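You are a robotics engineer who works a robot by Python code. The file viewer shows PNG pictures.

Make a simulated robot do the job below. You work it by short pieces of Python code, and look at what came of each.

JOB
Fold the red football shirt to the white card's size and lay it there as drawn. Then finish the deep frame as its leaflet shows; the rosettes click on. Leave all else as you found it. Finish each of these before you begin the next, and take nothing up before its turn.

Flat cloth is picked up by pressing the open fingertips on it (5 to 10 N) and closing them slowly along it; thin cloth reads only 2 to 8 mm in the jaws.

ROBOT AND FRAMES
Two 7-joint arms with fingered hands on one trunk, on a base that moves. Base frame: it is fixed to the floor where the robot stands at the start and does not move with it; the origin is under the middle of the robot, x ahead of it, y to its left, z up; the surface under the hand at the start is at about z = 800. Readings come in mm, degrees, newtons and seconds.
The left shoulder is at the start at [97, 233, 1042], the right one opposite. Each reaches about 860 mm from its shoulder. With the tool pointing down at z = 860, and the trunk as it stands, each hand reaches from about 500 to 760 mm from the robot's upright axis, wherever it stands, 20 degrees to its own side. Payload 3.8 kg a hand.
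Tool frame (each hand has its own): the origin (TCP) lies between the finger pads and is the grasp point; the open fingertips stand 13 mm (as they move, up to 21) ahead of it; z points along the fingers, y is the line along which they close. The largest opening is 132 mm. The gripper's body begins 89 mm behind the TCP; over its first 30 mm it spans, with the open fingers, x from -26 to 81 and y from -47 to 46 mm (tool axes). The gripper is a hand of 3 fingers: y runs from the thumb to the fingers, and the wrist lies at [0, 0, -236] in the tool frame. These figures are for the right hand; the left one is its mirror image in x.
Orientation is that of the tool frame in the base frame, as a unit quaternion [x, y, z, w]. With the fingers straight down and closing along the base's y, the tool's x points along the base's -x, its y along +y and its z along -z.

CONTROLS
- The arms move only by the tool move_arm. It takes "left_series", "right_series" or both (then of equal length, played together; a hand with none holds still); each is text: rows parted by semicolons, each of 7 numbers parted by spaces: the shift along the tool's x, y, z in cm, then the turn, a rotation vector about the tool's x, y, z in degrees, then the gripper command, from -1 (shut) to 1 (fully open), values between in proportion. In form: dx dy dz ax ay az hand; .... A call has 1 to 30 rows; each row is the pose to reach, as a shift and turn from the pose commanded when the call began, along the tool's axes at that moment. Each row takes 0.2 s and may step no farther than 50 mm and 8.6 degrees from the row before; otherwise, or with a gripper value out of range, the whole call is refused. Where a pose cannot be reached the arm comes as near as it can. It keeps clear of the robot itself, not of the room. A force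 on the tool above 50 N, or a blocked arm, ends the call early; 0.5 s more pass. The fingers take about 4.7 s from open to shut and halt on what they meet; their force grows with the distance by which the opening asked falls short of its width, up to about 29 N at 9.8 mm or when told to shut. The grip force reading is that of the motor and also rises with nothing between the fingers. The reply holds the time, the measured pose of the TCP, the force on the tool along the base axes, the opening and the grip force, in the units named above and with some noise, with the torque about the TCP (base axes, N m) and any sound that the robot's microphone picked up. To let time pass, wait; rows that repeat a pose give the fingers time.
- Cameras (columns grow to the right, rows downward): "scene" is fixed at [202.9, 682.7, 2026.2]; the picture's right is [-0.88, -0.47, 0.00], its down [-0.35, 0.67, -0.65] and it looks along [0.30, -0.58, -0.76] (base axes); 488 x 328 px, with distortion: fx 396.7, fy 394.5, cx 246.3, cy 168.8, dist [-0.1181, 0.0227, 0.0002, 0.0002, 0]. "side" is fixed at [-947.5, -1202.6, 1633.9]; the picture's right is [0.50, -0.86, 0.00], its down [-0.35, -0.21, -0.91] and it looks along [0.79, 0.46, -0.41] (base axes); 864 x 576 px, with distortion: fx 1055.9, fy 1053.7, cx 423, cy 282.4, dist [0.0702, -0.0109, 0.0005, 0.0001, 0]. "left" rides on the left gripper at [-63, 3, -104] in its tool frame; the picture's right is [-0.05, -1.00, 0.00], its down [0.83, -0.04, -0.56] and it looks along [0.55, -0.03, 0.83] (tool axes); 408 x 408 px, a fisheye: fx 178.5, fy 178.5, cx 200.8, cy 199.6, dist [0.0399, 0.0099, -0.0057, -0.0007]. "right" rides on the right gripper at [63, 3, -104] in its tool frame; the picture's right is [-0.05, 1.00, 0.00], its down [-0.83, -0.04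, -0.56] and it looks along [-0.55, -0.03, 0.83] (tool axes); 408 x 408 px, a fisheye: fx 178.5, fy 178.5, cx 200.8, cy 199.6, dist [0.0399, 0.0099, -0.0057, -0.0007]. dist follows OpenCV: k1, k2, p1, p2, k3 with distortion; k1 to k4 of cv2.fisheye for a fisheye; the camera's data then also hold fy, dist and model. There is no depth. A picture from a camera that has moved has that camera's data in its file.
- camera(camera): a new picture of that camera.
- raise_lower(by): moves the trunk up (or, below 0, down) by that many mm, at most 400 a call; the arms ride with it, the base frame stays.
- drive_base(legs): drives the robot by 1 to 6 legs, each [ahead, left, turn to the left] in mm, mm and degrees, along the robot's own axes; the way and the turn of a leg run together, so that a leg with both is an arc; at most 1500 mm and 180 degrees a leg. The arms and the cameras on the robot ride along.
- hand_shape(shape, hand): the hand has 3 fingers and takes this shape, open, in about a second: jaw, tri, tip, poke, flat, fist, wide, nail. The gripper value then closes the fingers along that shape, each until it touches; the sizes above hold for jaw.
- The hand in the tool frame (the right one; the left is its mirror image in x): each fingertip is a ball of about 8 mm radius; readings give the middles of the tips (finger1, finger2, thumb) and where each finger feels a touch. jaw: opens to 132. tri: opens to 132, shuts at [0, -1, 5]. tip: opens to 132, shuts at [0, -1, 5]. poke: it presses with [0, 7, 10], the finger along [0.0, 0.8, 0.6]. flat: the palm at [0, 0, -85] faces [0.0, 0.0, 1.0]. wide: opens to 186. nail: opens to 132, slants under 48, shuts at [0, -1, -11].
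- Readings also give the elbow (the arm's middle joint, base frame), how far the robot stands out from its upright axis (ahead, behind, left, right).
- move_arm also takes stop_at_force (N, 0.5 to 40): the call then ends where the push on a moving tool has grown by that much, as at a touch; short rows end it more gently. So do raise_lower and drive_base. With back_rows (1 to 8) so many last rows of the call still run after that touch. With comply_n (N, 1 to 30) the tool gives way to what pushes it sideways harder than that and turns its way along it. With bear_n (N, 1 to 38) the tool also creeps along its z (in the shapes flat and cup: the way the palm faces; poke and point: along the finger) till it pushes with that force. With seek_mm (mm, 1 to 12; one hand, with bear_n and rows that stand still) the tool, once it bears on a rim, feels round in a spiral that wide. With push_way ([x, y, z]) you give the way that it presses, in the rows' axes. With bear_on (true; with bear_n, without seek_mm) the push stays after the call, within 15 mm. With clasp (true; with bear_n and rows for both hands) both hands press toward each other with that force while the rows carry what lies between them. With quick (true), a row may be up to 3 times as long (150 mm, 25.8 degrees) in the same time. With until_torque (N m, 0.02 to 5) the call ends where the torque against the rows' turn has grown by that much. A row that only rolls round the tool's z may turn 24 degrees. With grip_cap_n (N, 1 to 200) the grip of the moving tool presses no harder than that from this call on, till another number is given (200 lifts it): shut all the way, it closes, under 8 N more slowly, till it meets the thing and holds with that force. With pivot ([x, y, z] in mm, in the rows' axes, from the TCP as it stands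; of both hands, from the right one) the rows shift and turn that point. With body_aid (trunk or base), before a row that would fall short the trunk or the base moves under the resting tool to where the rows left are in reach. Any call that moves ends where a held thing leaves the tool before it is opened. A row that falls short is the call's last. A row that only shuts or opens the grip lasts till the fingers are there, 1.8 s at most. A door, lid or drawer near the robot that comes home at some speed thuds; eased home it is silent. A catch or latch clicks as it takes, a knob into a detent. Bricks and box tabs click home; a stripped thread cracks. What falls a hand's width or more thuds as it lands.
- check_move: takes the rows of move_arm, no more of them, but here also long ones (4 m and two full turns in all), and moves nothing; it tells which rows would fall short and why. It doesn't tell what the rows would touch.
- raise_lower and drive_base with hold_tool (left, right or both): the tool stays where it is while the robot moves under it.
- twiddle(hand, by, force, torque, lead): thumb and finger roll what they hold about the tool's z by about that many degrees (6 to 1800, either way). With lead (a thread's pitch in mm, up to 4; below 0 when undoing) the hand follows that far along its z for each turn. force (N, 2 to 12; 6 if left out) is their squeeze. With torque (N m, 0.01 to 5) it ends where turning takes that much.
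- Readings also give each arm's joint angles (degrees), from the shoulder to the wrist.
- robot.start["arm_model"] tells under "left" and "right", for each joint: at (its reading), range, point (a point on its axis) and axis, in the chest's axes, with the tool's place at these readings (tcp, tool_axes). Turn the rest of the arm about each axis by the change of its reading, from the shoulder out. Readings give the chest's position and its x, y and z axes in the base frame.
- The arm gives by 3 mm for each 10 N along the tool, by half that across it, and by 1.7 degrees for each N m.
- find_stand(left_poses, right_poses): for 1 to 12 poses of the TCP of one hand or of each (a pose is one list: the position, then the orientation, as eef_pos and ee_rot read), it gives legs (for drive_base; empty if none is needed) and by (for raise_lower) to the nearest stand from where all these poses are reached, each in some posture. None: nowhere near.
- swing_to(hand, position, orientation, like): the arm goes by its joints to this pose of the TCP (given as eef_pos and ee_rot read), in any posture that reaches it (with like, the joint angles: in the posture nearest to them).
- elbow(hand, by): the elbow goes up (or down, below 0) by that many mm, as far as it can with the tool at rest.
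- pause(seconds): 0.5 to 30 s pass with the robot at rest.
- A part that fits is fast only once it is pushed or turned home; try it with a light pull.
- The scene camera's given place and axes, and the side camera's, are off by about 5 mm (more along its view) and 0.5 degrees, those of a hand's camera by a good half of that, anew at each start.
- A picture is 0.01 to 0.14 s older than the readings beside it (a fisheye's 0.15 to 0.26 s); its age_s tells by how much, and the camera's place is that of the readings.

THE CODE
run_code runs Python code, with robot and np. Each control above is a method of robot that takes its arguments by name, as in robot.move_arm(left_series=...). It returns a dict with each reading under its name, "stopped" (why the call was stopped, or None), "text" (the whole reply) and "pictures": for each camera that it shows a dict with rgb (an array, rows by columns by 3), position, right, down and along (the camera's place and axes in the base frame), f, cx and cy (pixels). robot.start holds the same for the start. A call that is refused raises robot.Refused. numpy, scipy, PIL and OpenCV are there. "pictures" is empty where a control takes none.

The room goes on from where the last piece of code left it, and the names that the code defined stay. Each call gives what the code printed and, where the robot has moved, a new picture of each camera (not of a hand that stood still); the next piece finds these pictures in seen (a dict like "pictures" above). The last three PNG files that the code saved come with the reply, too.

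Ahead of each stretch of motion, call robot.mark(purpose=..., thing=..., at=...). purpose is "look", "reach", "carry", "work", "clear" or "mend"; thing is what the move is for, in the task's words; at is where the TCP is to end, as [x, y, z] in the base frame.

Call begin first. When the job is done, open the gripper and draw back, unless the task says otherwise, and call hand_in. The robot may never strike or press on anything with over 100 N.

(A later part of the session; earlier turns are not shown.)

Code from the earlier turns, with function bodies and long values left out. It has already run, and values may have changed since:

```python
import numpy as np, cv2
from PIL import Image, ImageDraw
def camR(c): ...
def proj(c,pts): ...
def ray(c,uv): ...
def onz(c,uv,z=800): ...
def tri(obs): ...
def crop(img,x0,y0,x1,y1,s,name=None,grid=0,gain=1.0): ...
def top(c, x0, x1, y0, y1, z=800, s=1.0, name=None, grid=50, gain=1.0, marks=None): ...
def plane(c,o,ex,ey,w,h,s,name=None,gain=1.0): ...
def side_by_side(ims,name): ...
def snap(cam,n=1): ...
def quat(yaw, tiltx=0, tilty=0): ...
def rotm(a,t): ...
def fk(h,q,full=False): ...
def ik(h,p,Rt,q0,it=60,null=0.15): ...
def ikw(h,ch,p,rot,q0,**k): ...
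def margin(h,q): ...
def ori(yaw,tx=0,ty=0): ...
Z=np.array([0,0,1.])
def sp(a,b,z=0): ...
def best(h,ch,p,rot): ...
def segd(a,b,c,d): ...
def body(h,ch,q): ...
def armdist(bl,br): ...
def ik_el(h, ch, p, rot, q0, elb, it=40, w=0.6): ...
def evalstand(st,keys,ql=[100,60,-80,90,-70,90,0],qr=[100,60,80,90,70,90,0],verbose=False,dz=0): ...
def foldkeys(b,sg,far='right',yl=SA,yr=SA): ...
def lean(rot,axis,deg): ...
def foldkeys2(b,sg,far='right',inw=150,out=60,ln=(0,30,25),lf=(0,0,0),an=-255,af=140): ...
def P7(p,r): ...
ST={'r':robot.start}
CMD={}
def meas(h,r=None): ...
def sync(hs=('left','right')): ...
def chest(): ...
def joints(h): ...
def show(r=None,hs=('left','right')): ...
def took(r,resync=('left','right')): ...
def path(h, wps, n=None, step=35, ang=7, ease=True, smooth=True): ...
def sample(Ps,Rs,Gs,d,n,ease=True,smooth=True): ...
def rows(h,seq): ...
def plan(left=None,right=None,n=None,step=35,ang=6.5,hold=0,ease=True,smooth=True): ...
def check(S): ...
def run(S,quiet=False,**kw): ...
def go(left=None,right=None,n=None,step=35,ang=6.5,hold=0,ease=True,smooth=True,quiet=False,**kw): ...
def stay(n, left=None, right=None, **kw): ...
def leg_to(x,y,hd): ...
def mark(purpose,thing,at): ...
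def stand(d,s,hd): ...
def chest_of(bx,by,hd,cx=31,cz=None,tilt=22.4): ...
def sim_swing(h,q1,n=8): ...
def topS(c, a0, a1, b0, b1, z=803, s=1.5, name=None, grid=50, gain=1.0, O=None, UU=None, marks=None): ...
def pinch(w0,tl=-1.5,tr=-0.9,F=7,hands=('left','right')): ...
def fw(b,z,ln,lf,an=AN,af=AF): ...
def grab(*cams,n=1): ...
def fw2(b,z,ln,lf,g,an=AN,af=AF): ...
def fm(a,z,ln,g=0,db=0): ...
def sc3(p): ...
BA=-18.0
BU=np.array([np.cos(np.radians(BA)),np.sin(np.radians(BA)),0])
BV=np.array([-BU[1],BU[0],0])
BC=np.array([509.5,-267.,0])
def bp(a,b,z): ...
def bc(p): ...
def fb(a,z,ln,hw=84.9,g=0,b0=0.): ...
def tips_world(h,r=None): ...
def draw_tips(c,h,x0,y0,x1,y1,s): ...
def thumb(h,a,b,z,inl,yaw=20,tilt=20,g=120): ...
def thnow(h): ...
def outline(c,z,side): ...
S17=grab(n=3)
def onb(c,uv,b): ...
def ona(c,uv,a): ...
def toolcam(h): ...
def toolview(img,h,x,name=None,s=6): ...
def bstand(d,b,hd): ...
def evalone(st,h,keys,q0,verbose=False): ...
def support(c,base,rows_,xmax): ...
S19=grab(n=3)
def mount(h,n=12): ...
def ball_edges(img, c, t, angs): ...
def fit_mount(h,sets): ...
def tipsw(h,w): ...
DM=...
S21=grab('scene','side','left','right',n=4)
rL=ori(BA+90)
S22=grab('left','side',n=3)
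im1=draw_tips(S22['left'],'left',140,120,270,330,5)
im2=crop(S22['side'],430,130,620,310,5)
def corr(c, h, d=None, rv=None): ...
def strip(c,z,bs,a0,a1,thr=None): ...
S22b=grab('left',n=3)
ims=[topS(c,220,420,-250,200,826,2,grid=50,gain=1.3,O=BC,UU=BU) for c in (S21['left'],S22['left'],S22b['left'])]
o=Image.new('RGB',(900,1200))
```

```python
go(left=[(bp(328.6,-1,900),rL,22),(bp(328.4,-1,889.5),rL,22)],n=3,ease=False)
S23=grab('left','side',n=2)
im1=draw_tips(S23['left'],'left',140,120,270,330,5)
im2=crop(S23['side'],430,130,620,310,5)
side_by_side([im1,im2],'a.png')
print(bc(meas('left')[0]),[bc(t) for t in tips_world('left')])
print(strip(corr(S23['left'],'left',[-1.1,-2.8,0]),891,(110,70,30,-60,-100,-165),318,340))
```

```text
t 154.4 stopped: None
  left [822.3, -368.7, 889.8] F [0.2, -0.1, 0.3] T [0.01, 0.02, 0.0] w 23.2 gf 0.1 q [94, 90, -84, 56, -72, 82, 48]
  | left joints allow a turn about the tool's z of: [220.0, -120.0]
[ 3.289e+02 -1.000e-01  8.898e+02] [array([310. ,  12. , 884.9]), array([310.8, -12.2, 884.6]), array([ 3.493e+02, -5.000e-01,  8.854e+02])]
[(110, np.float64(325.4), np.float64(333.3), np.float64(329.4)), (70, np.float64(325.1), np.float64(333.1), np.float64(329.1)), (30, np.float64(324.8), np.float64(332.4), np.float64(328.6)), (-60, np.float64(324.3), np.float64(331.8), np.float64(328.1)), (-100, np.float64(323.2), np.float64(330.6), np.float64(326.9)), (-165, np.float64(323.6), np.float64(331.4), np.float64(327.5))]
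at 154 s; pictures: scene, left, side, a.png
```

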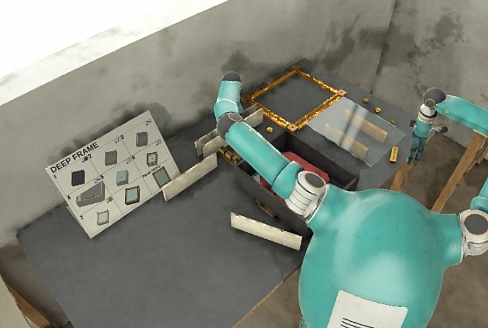

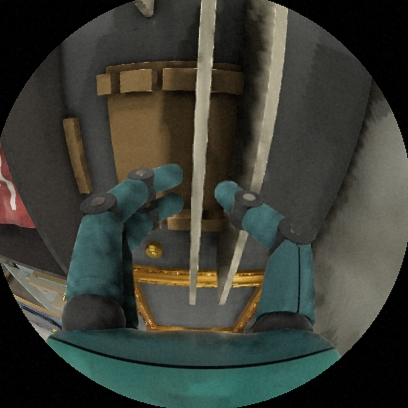

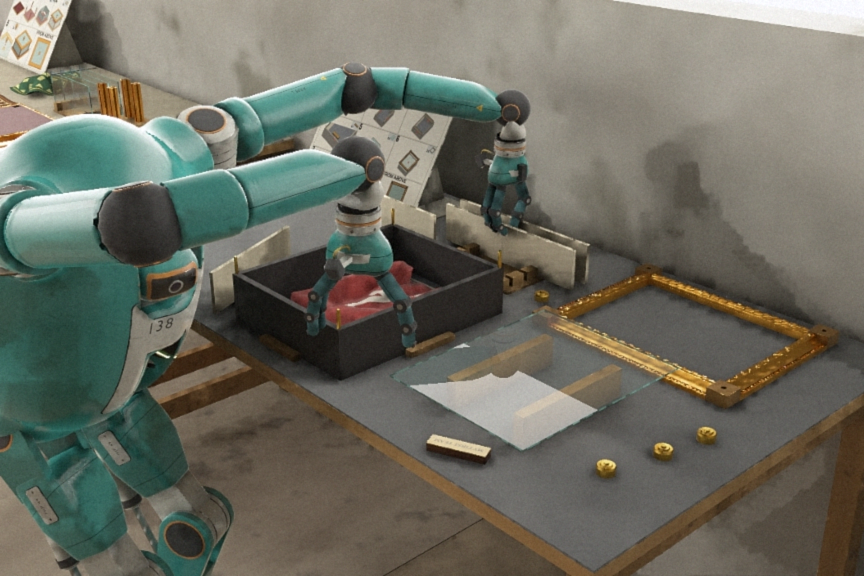

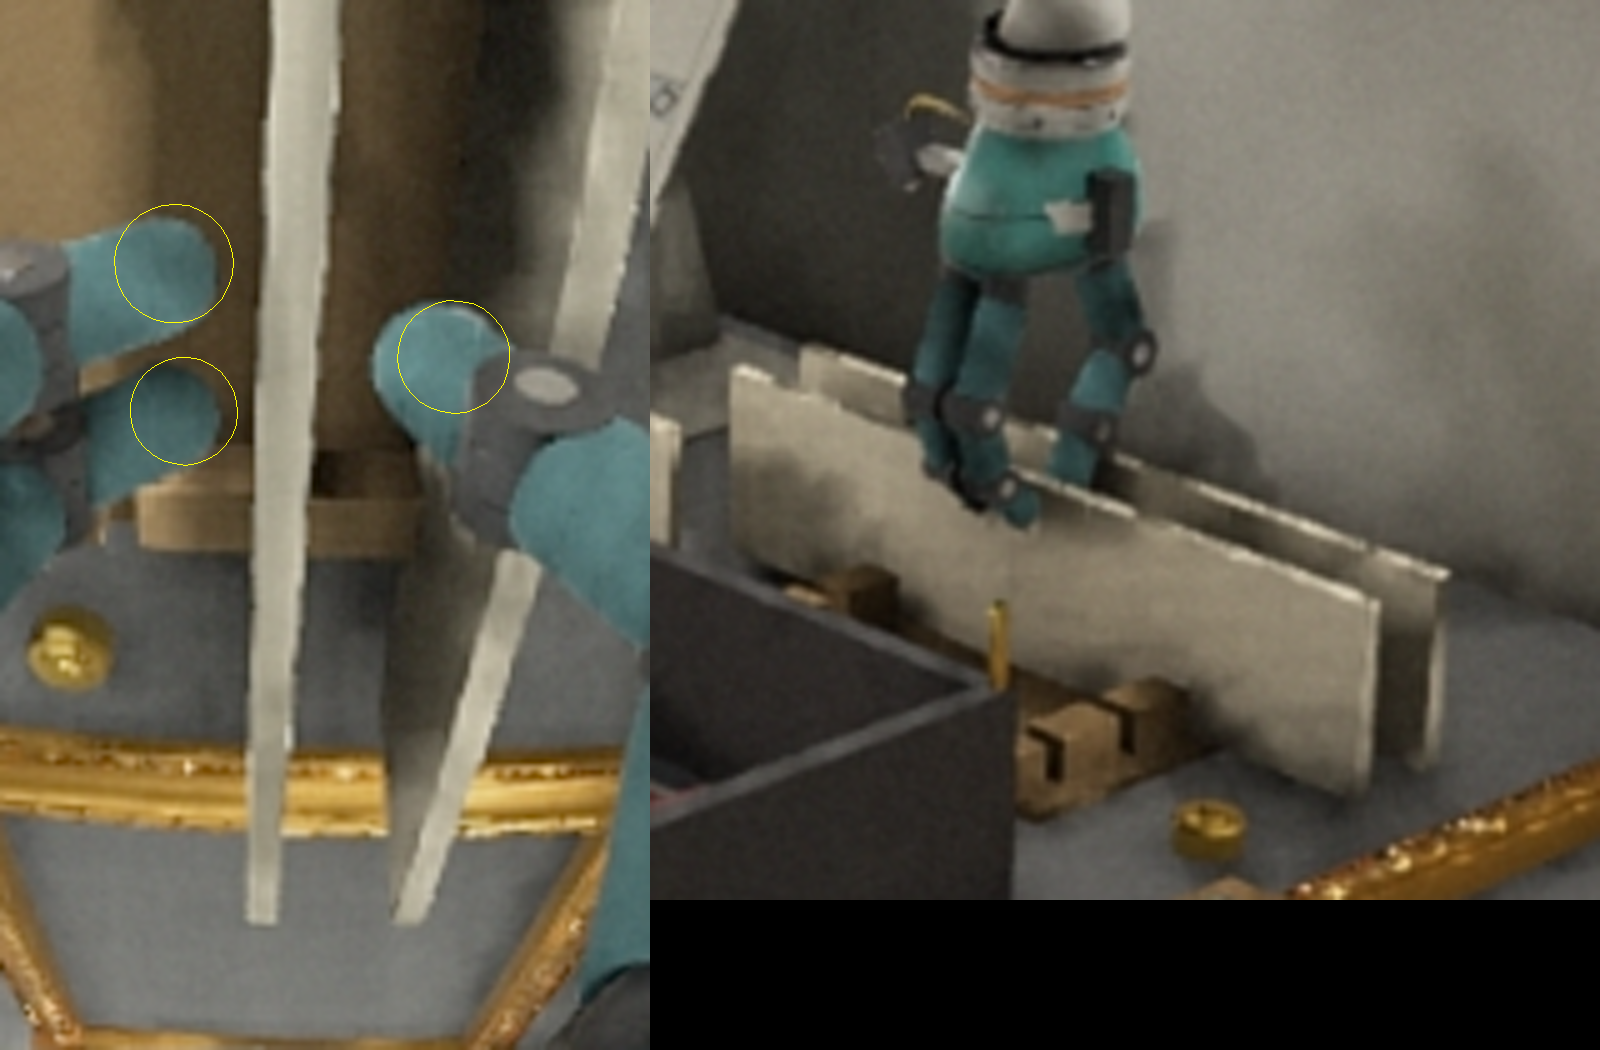

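```python
CMD['left']=(bp(327.8,-1,889.5),CMD['left'][1]) if False else CMD['left']
r=run({'left':[(bp(327.8,-1,889.5),rL,0)]*6},grip_cap_n=22)
print(r['left_fingertips'])
S24=grab('left','side',n=2)
im1=draw_tips(S24['left'],'left',140,120,270,330,5)
im2=crop(S24['side'],430,130,620,310,5)
side_by_side([im1,im2],'a.png')
```

```text
t 156.8 stopped: None
  left [821.0, -368.9, 889.5] F [0.0, 0.0, 0.2] T [0.02, 0.06, 0.0] w 6.0 gf 22.1 q [94, 90, -84, 56, -72, 82, 48]
  | left_mean force: [0.04, 0.11, 0.25]
  | left_touch: [[-11.2, 3.4, 5.0], [11.8, 3.5, 4.5], [0.1, -3.3, 3.6]]
  | right_mean force: [-0.49, -0.14, 0.0]
  | left joints allow a turn about the tool's z of: [220.0, -120.0]
[[-11.3, 8.8, 5.1], [12.0, 8.6, 4.6], [-0.5, -10.2, 3.4]]
at 157 s; pictures: scene, left, side, a.png
```

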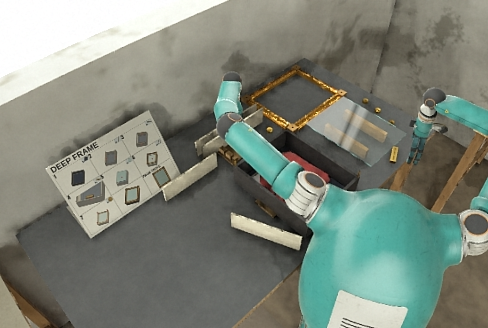

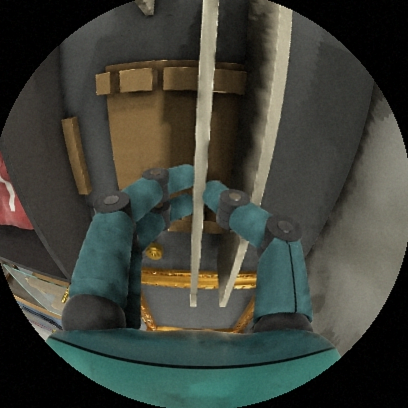

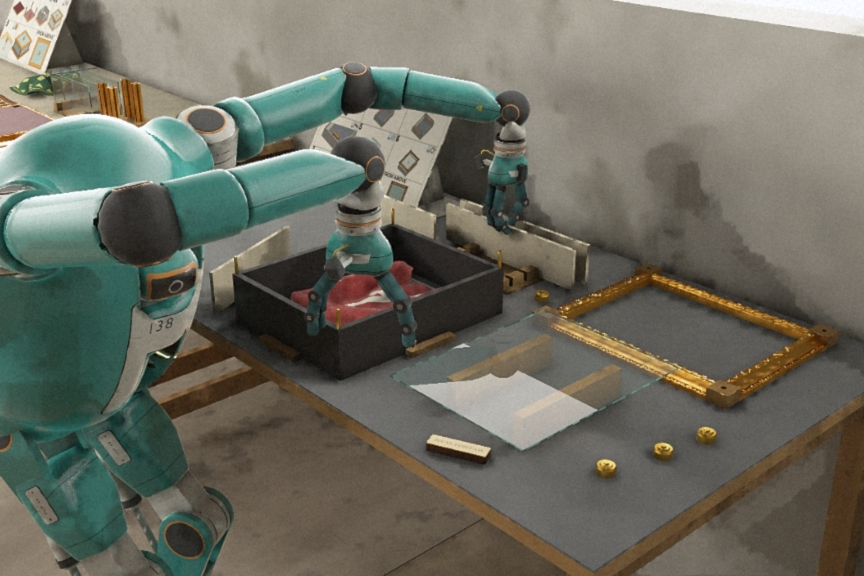

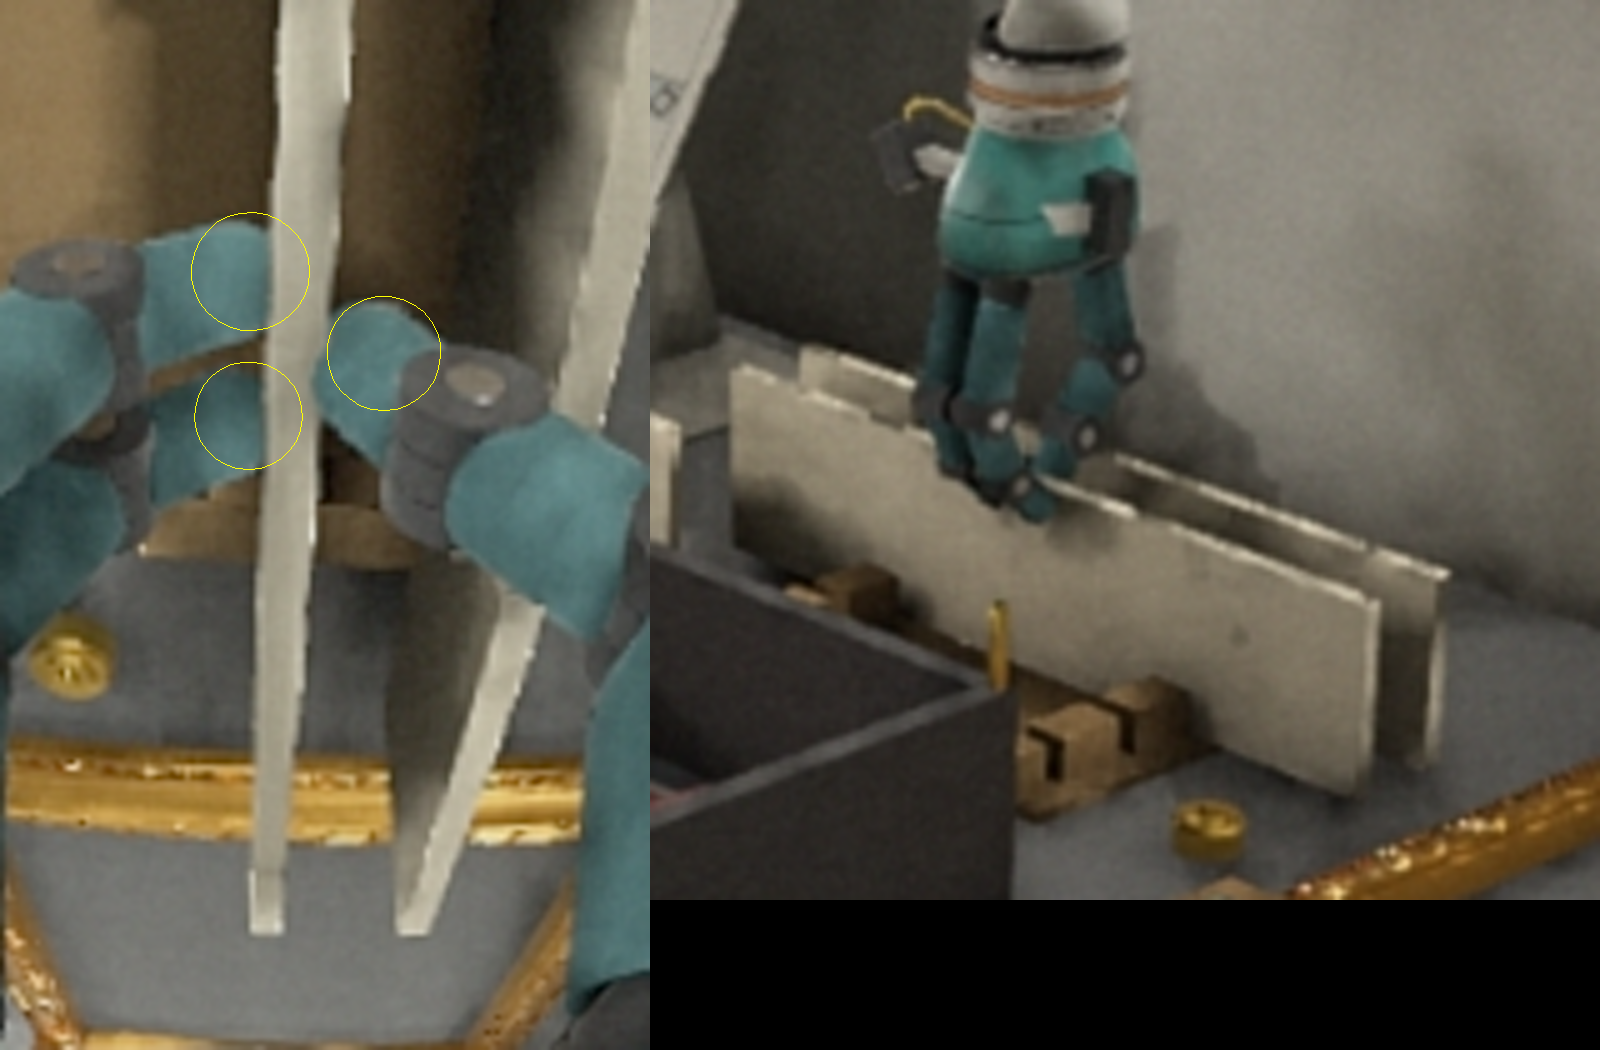

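```python
rG=ori(BA)
wps=[(bp(327.8,-1,930),rL,0),(bp(315,-3,1000),rL,0),(bp(250,-15,1028),ori(BA+78),0),(bp(80,-75,1030),ori(BA+25),0),(bp(-10,-120,1022),ori(BA+2),0),(bp(-20,-128,985),rG,0)]
S=plan(left=wps,step=32,ang=6)
c=check(S);print(len(S['left']))
for p,ro,g in S['left']:
    e1=p+ro.apply([173,0,76]);e2=p+ro.apply([-173,0,76]);print(bc(p),bc(e1),bc(e2))
```

```text
check: every row is in reach
left fingertips at the last pose, as now bent (base frame): [[465.0, -377.0, 980.0], [443.0, -370.0, 980.0], [448.0, -392.0, 982.0]]
22
[327.8  -1.  900.8] [ 327.8 -174.   824.8] [327.8 172.  824.8]
[327.8  -1.  925.1] [ 327.8 -174.   849.1] [327.8 172.  849.1]
[325.7  -1.3 958.2] [ 325.7 -174.3  882.2] [325.7 171.7 882.2]
[319.1  -2.4 989.9] [ 319.1 -175.4  913.9] [319.1 170.6 913.9]
[ 305.4   -4.4 1009.3] [ 296.9 -177.2  933.3] [313.8 168.4 933.3]
[ 273.4   -9.5 1023.5] [ 249.4 -180.9  947.5] [297.3 161.8 947.5]
[ 245.   -16.6 1028.1] [ 205.3 -185.   952.1] [284.8 151.8 952.1]
[ 223.7  -23.6 1028.6] [ 167.2 -187.1  952.6] [280.3 139.9 952.6]
[ 204.3  -30.2 1029. ] [ 131.5 -187.1  953. ] [277.  126.8 953. ]
[ 186.1  -36.4 1029.3] [  97.9 -185.2  953.3] [274.4 112.4 953.3]
[ 168.8  -42.4 1029.5] [  66.  -181.5  953.5] [271.7  96.7 953.5]
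[ 151.9  -48.4 1029.7] [  35.5 -176.5  953.7] [268.3  79.6 953.7]
[ 134.9  -54.6 1029.9] [   6.2 -170.2  953.9] [263.6  61.  953.9]
[ 117.3  -61.1 1029.9] [ -22.5 -163.1  953.9] [257.   40.9 953.9]
[  98.5  -68.1 1030. ] [ -50.8 -155.4  954. ] [247.9  19.3 954. ]
[  78.3  -75.7 1030. ] [ -79.1 -147.5  954. ] [235.7  -3.8 954. ]
[  53.9  -86.1 1029.5] [-109.9 -141.7  953.5] [217.7 -30.6 953.5]
[  27.5  -99.  1028. ] [-141.1 -137.7  952. ] [196.1 -60.3 952. ]
[   4.1 -111.5 1025.4] [-167.6 -133.   949.4] [175.7 -90.1 949.4]
[ -11.2 -120.8 1021. ] [-184.2 -126.3  945. ] [ 161.7 -115.4  945. ]
[ -18.  -126.   998.6] [-191.  -127.7  922.6] [ 155.  -124.3  922.6]
[ -20. -128.  985.] [-193. -128.  909.] [ 153. -128.  909.]
at 157 s; pictures: scene, side
```

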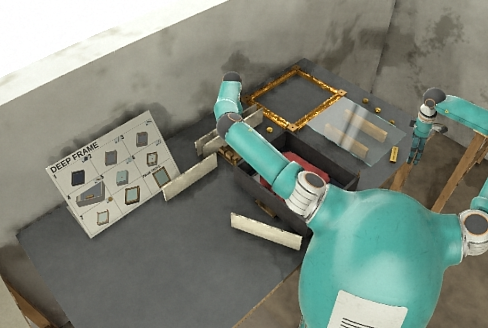

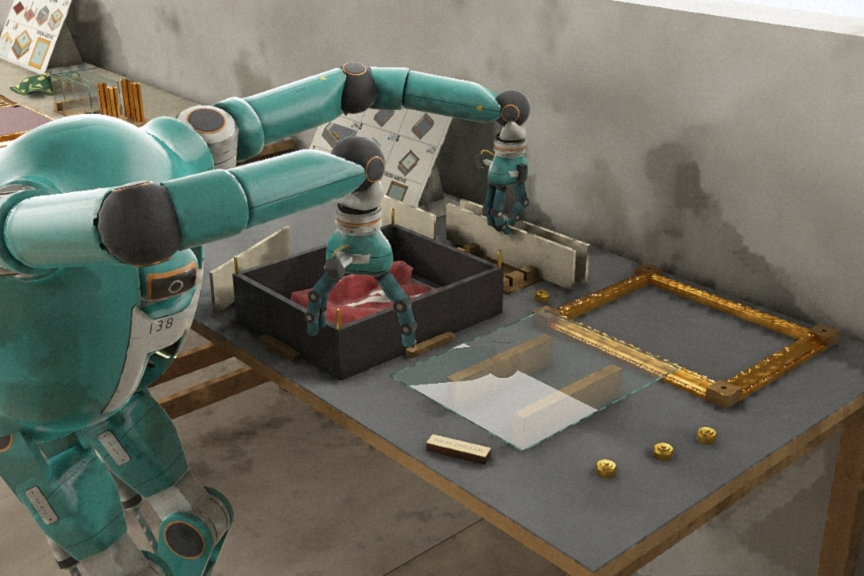

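```python
mark('carry','long liner',bp(-20,-135,905))
r=run({'left':[(bp(327.8,-1,z),rL,0) for z in (894,904,920)]})
if abs(r['left_ft_force'][2])<2.5 and r['left_grip_width']>4:
    wps=[(bp(327.8,-1,945),rL,0),(bp(315,-3,1000),rL,0),(bp(250,-15,1028),ori(BA+78),0),(bp(80,-75,1030),ori(BA+25),0),(bp(-10,-120,1020),ori(BA+2),0),(bp(-20,-128,985),rG,0)]
    go(left=wps,step=30,ang=6)
    S25=grab('left','side','right','scene',n=4)
    crop(S25['left'],0,0,408,408,3,'a.png',grid=20,gain=1.4)
    crop(S25['right'],0,0,408,408,3,'b.png',grid=20,gain=1.4)
    crop(S25['side'],280,180,540,400,6,'c.png',grid=20,gain=1.4)
```

```text
t 157.9 stopped: None
  left [821.9, -368.3, 920.4] F [0.2, 0.3, -0.7] T [-0.05, 0.03, -0.01] w 6.0 gf 21.9 q [97, 91, -83, 56, -74, 86, 49]
  | left_touch: [[-11.8, 4.4, 4.4], [11.3, 3.7, 4.3], [0.2, -4.3, 3.0]]
  | left joints allow a turn about the tool's z of: [220.0, -120.0]
t 162.5 stopped: None
  left [450.5, -382.3, 984.9] F [0.2, -0.1, -0.6] T [0.01, 0.02, -0.01] w 6.0 gf 22.1 q [113, 82, -75, 113, -74, 92, 29]
  | left_touch: [[-13.2, 4.9, 4.5], [12.4, 3.7, 3.5], [-0.2, -3.8, 2.7]]
  | left joints allow a turn about the tool's z of: [200.0, -140.0]
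at 162 s; pictures: scene, left, side, a.png, b.png, c.png
```

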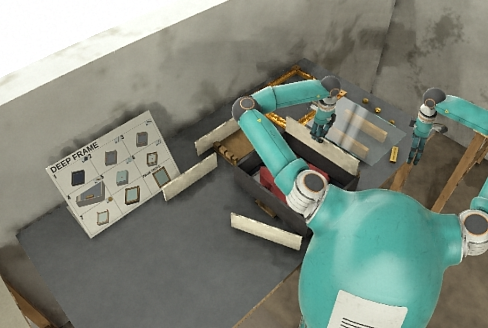

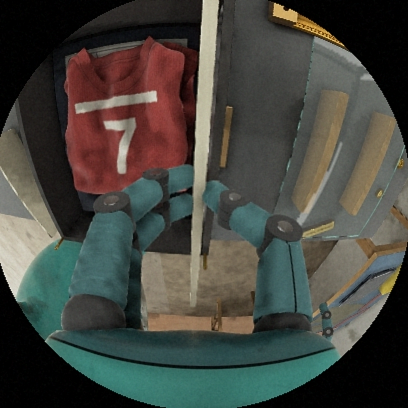

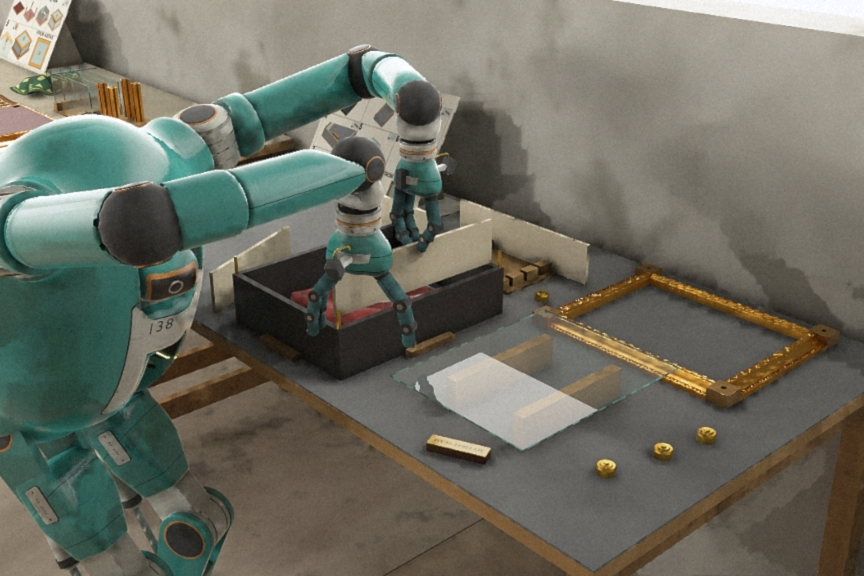

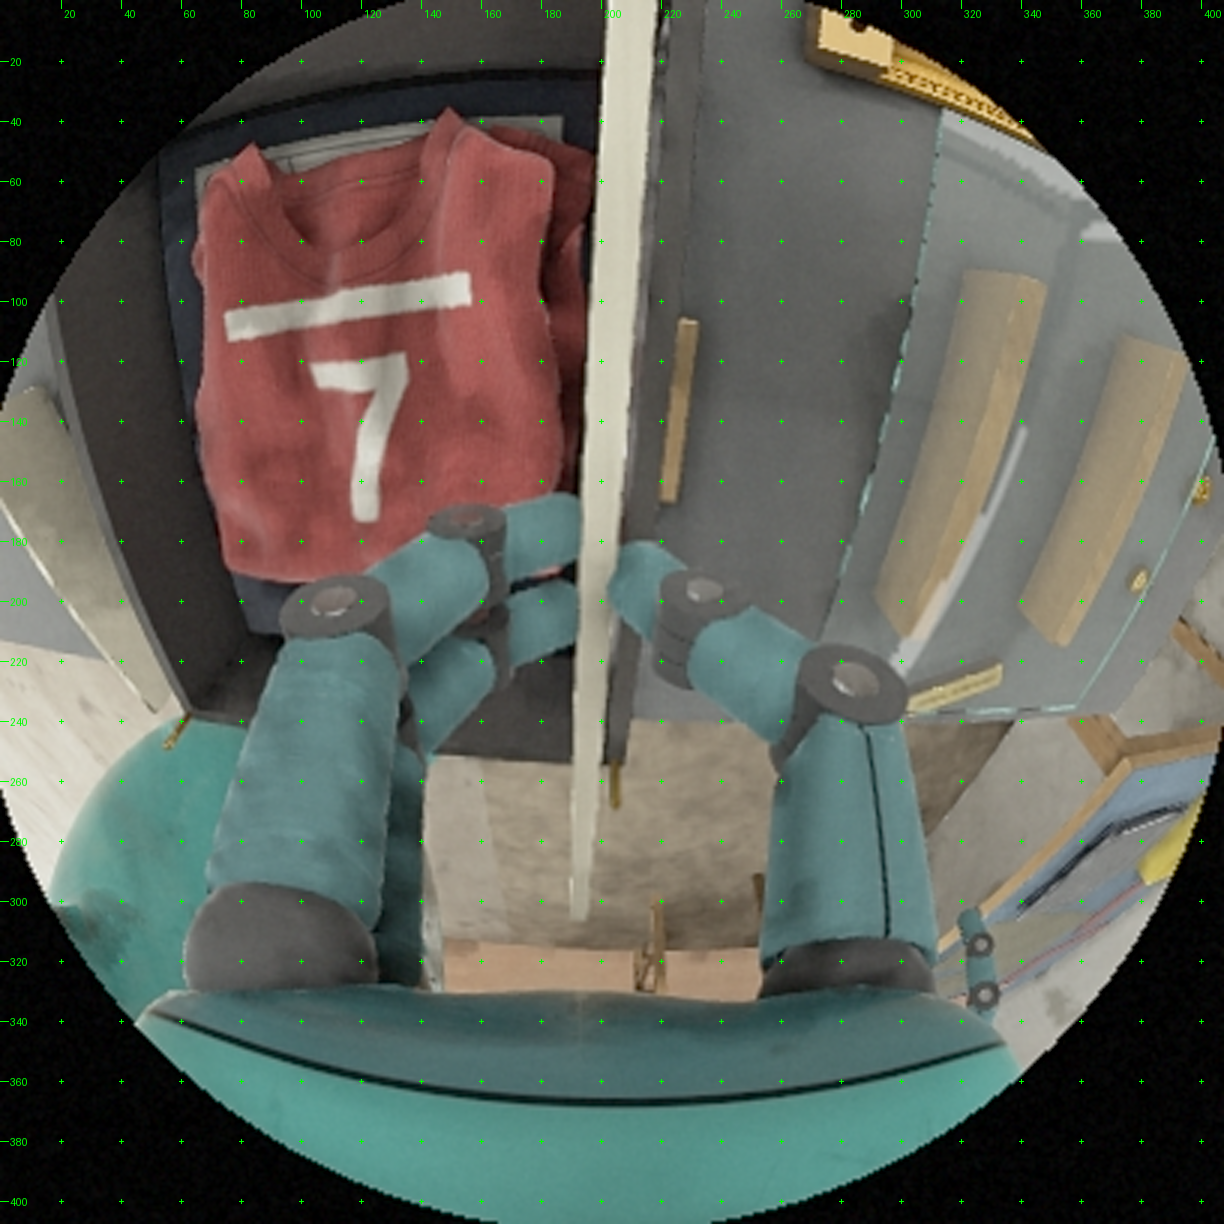

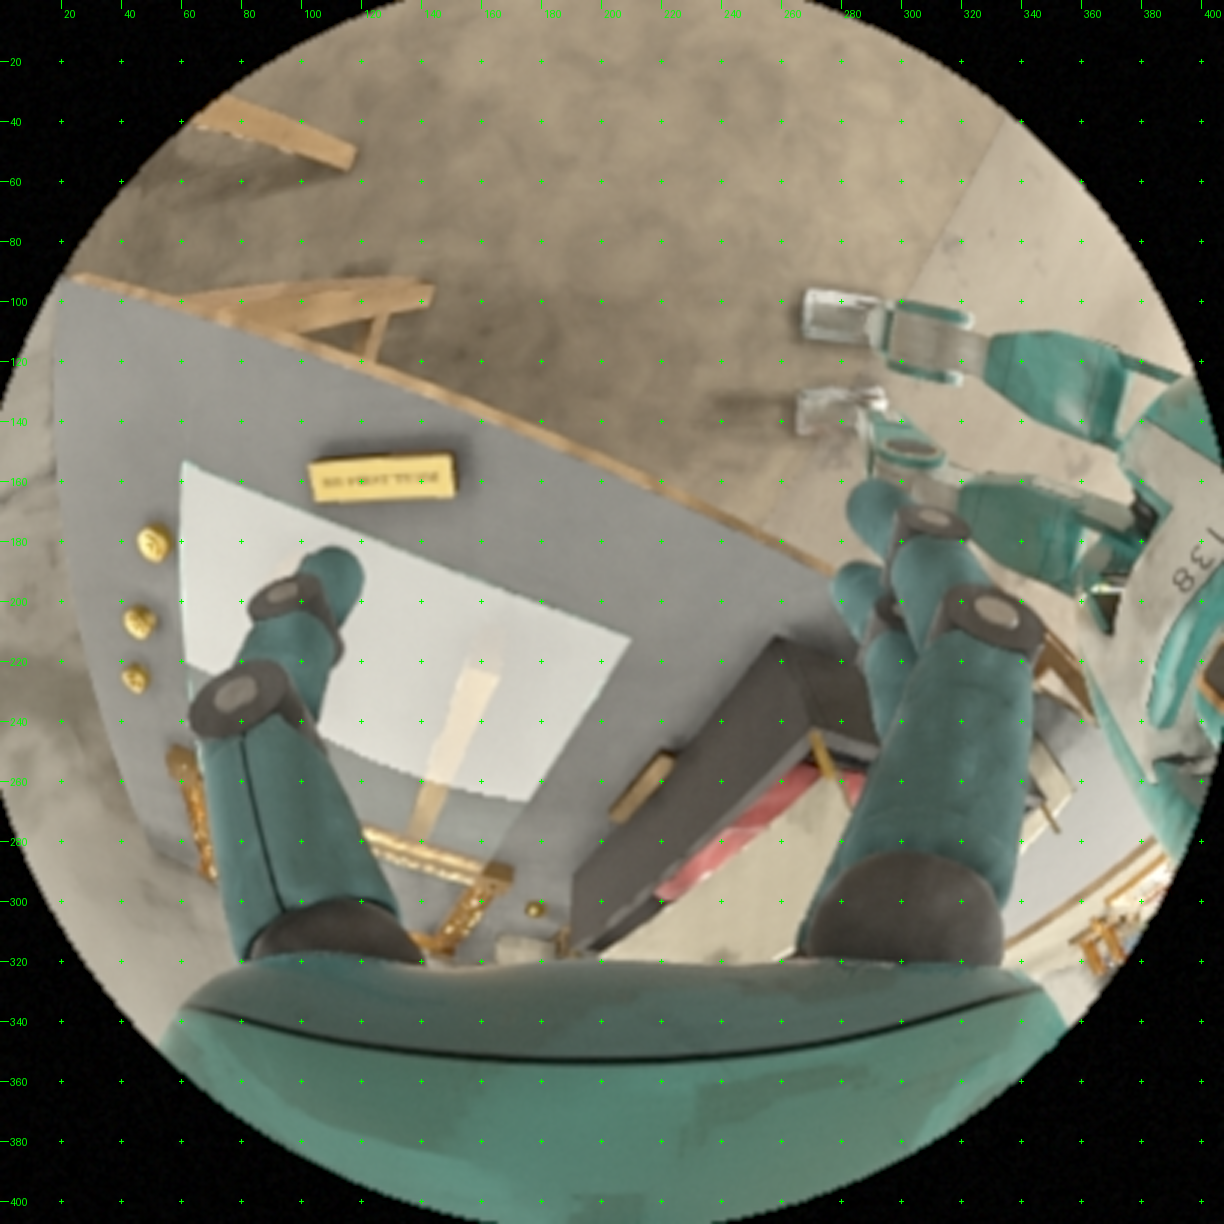

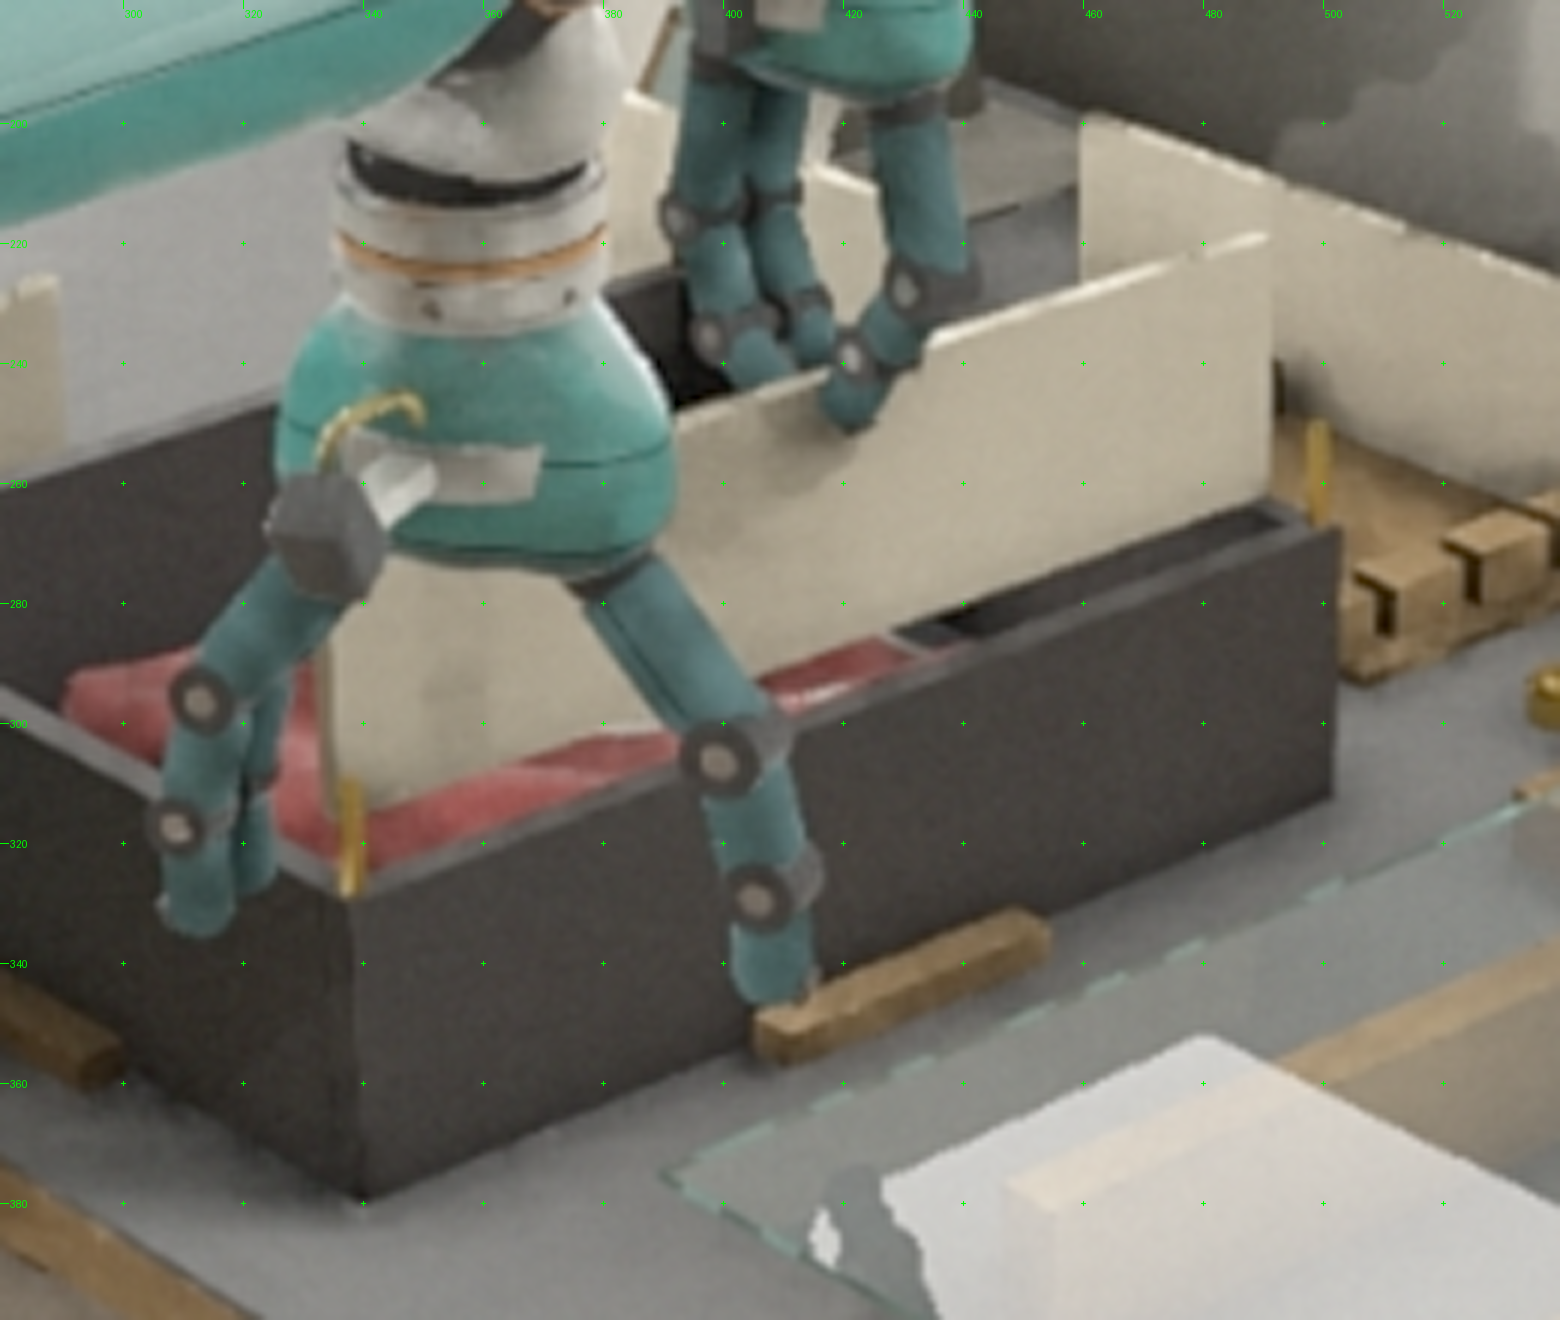

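```python
DL=[-1.1,-2.6,0]
c=corr(S25['left'],'left',DL)
print(bc(c['position']),bc(meas('left')[0]))
i1=topS(c,-230,190,-175,-95,890,3,grid=10,gain=1.8,O=BC,UU=BU)
i2=topS(c,-230,190,-175,-95,818,3,grid=10,gain=1.8,O=BC,UU=BU)
i3=topS(c,-230,190,-175,-95,986,3,grid=10,gain=1.0,O=BC,UU=BU)
i4=topS(c,-230,190,-160,160,818,3,grid=50,gain=1.8,O=BC,UU=BU)
side_by_side([i1,i2,i3,i4],'a.png')
side_by_side([crop(S25['side'],315,270,365,390,10,grid=5,gain=1.7),crop(S25['side'],465,205,515,325,10,grid=5,gain=1.7)],'b.png')
```

```text
[  42.9 -126.7 1088.7] [ -20.5 -127.9  984.9]
at 162 s; pictures: a.png, b.png
```

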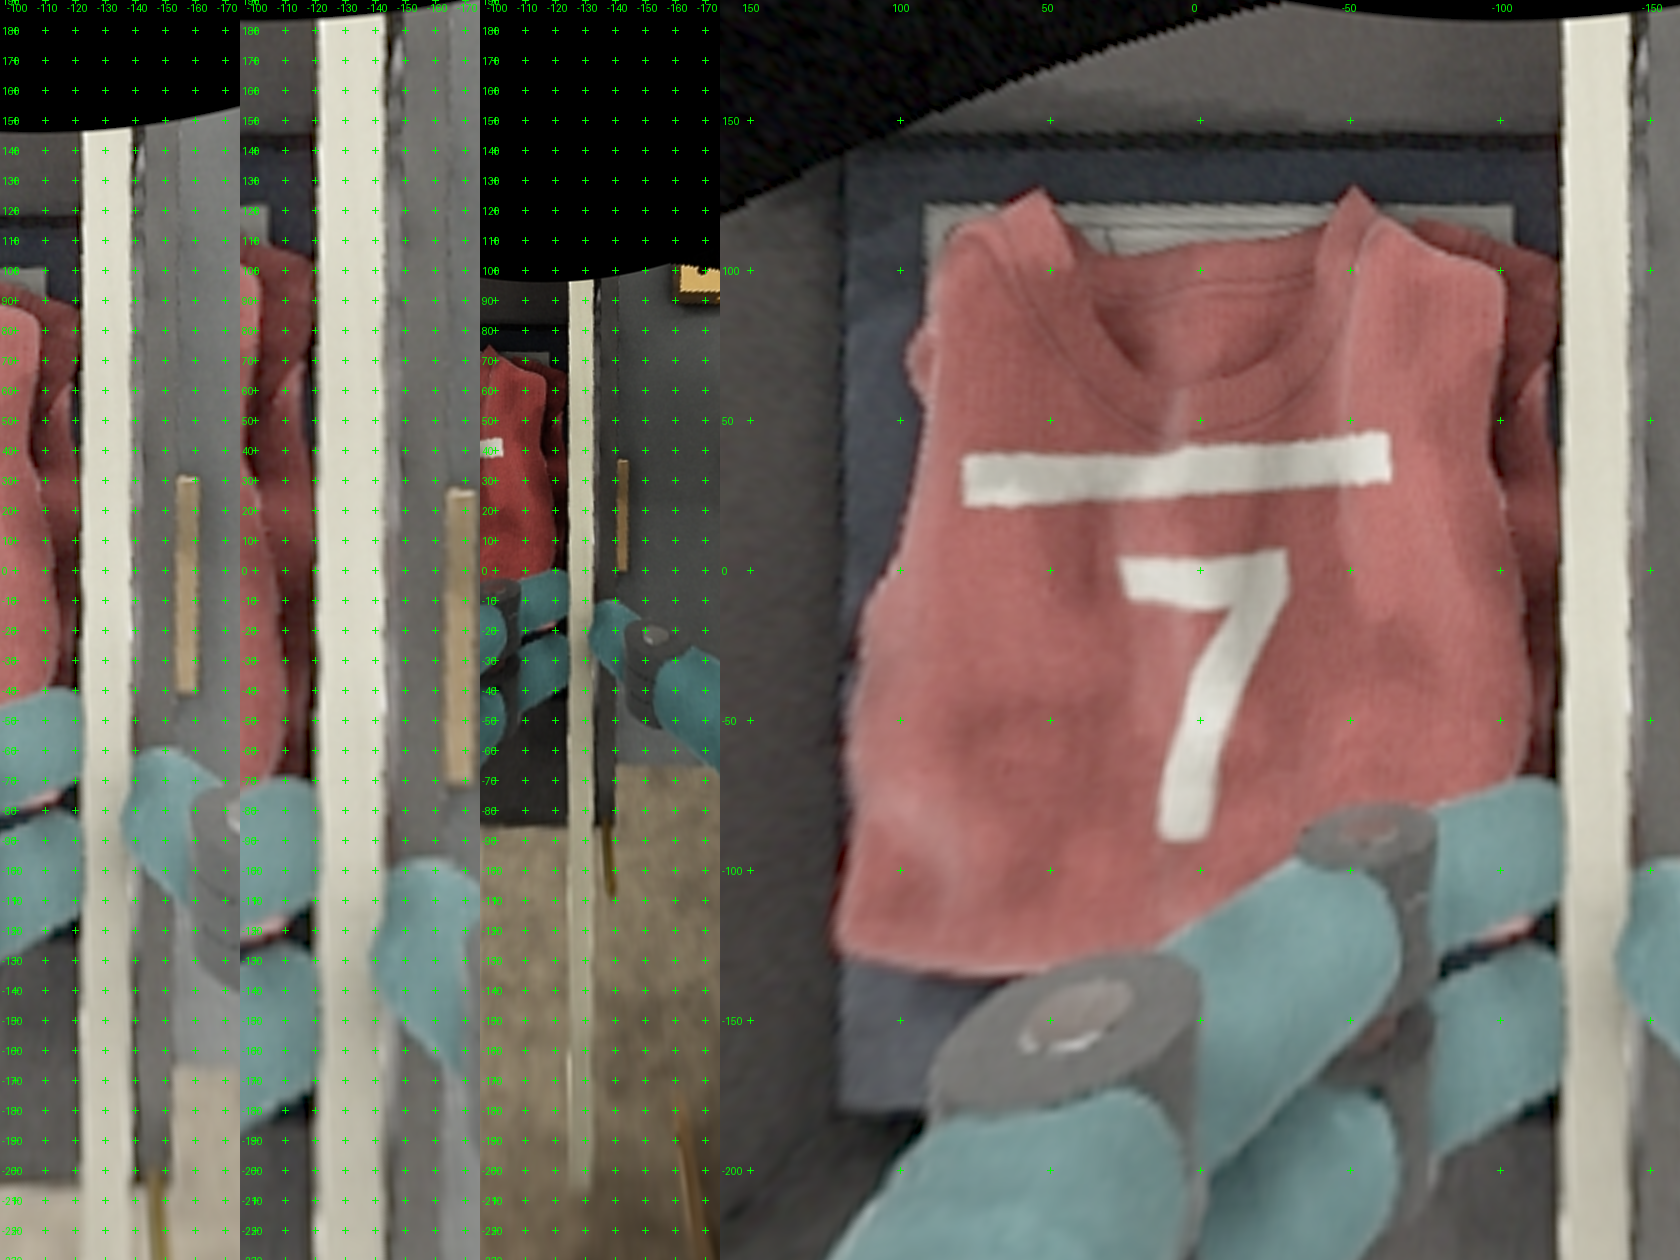

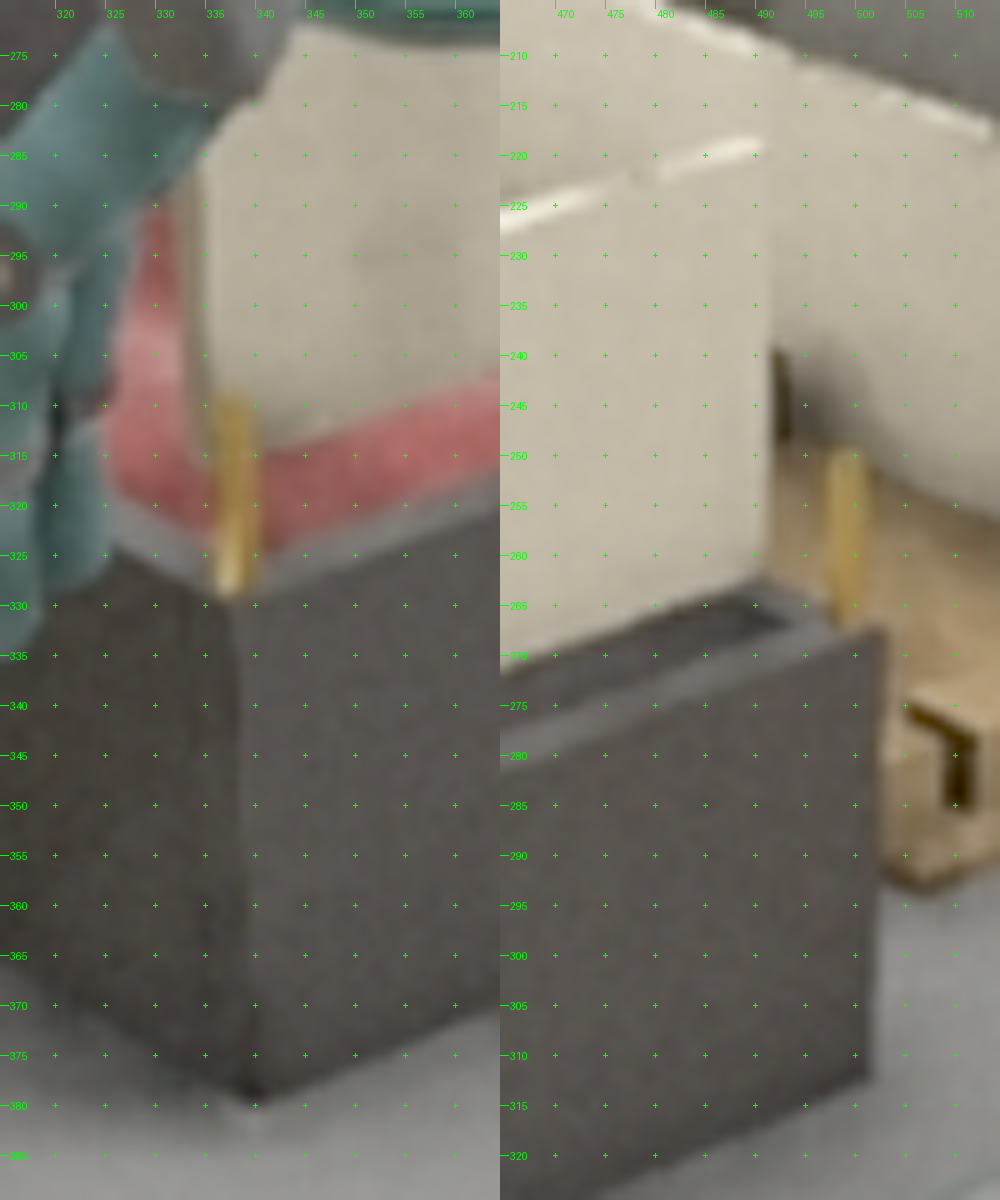

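```python
cs=S25['side']
def onB(c,uv,b):
    v=ray(c,uv);p=np.asarray(c['position'],float);t=(b-(p-BC)@BV)/(v@BV);return bc(p+v*t)
def onA(c,uv,a):
    v=ray(c,uv);p=np.asarray(c['position'],float);t=(a-(p-BC)@BU)/(v@BU);return bc(p+v*t)
print('bottom corners on table',bc(onz(cs,(340,380),800)),bc(onz(cs,(501.8,312.5),800)))
for bo in (-153,-160):
    print(bo,'outer',onB(cs,(338.3,330),bo),onB(cs,(503,267.3),bo),'bottoms',onB(cs,(340,380),bo),onB(cs,(501.8,312.5),bo))
    print(' inner far',onB(cs,(494.3,266.8),bo+11.5),'pins',onB(cs,(338,328.5),bo+6),onB(cs,(499.3,266.5),bo+6),onB(cs,(337.7,309),bo+6),onB(cs,(499.6,249.5),bo+6))
    print(' liner',onB(cs,(335.2,316.3),bo+20),onB(cs,(491.2,262),bo+22),onB(cs,(491.6,219.5),bo+22))
i1=topS(S19['right'],-230,190,-160,160,818,2,grid=50,gain=1.8,O=BC,UU=BU)
i2=topS(S17['right'],-230,190,-160,160,818,2,grid=50,gain=1.8,O=BC,UU=BU) if 'right' in S17 else i1
i3=topS(S19['left'],-230,190,-160,160,818,2,grid=50,gain=1.8,O=BC,UU=BU)
side_by_side([i1,i2,i3],'a.png')
```

```text
bottom corners on table [-211.7 -153.3  800. ] [ 158.3 -152.4  800. ]
-153 outer [-211.3 -153.   889.2] [ 156.9 -153.   889.9] bottoms [-211.5 -153.   799.8] [ 157.7 -153.   800.4]
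 inner far [ 146.6 -141.5  890.2] pins [-207.3 -147.   888.2] [ 153.6 -147.   890.5] [-206.5 -147.   922. ] [ 153.  -147.   923.4]
 liner [-201.4 -133.   902.6] [ 149.2 -131.   895.4] [ 147.1 -131.   976.9]
-160 outer [-216.5 -160.   893.6] [ 149.5 -160.   894.3] bottoms [-216.7 -160.   804.7] [ 150.3 -160.   805.3]
 inner far [ 139.3 -148.5  894.5] pins [-212.5 -154.   892.6] [ 146.3 -154.   894.8] [-211.7 -154.   926.1] [ 145.6 -154.   927.5]
 liner [-206.6 -140.   906.8] [ 142.  -138.   899.6] [ 139.9 -138.   980.7]
at 162 s; pictures: a.png
```

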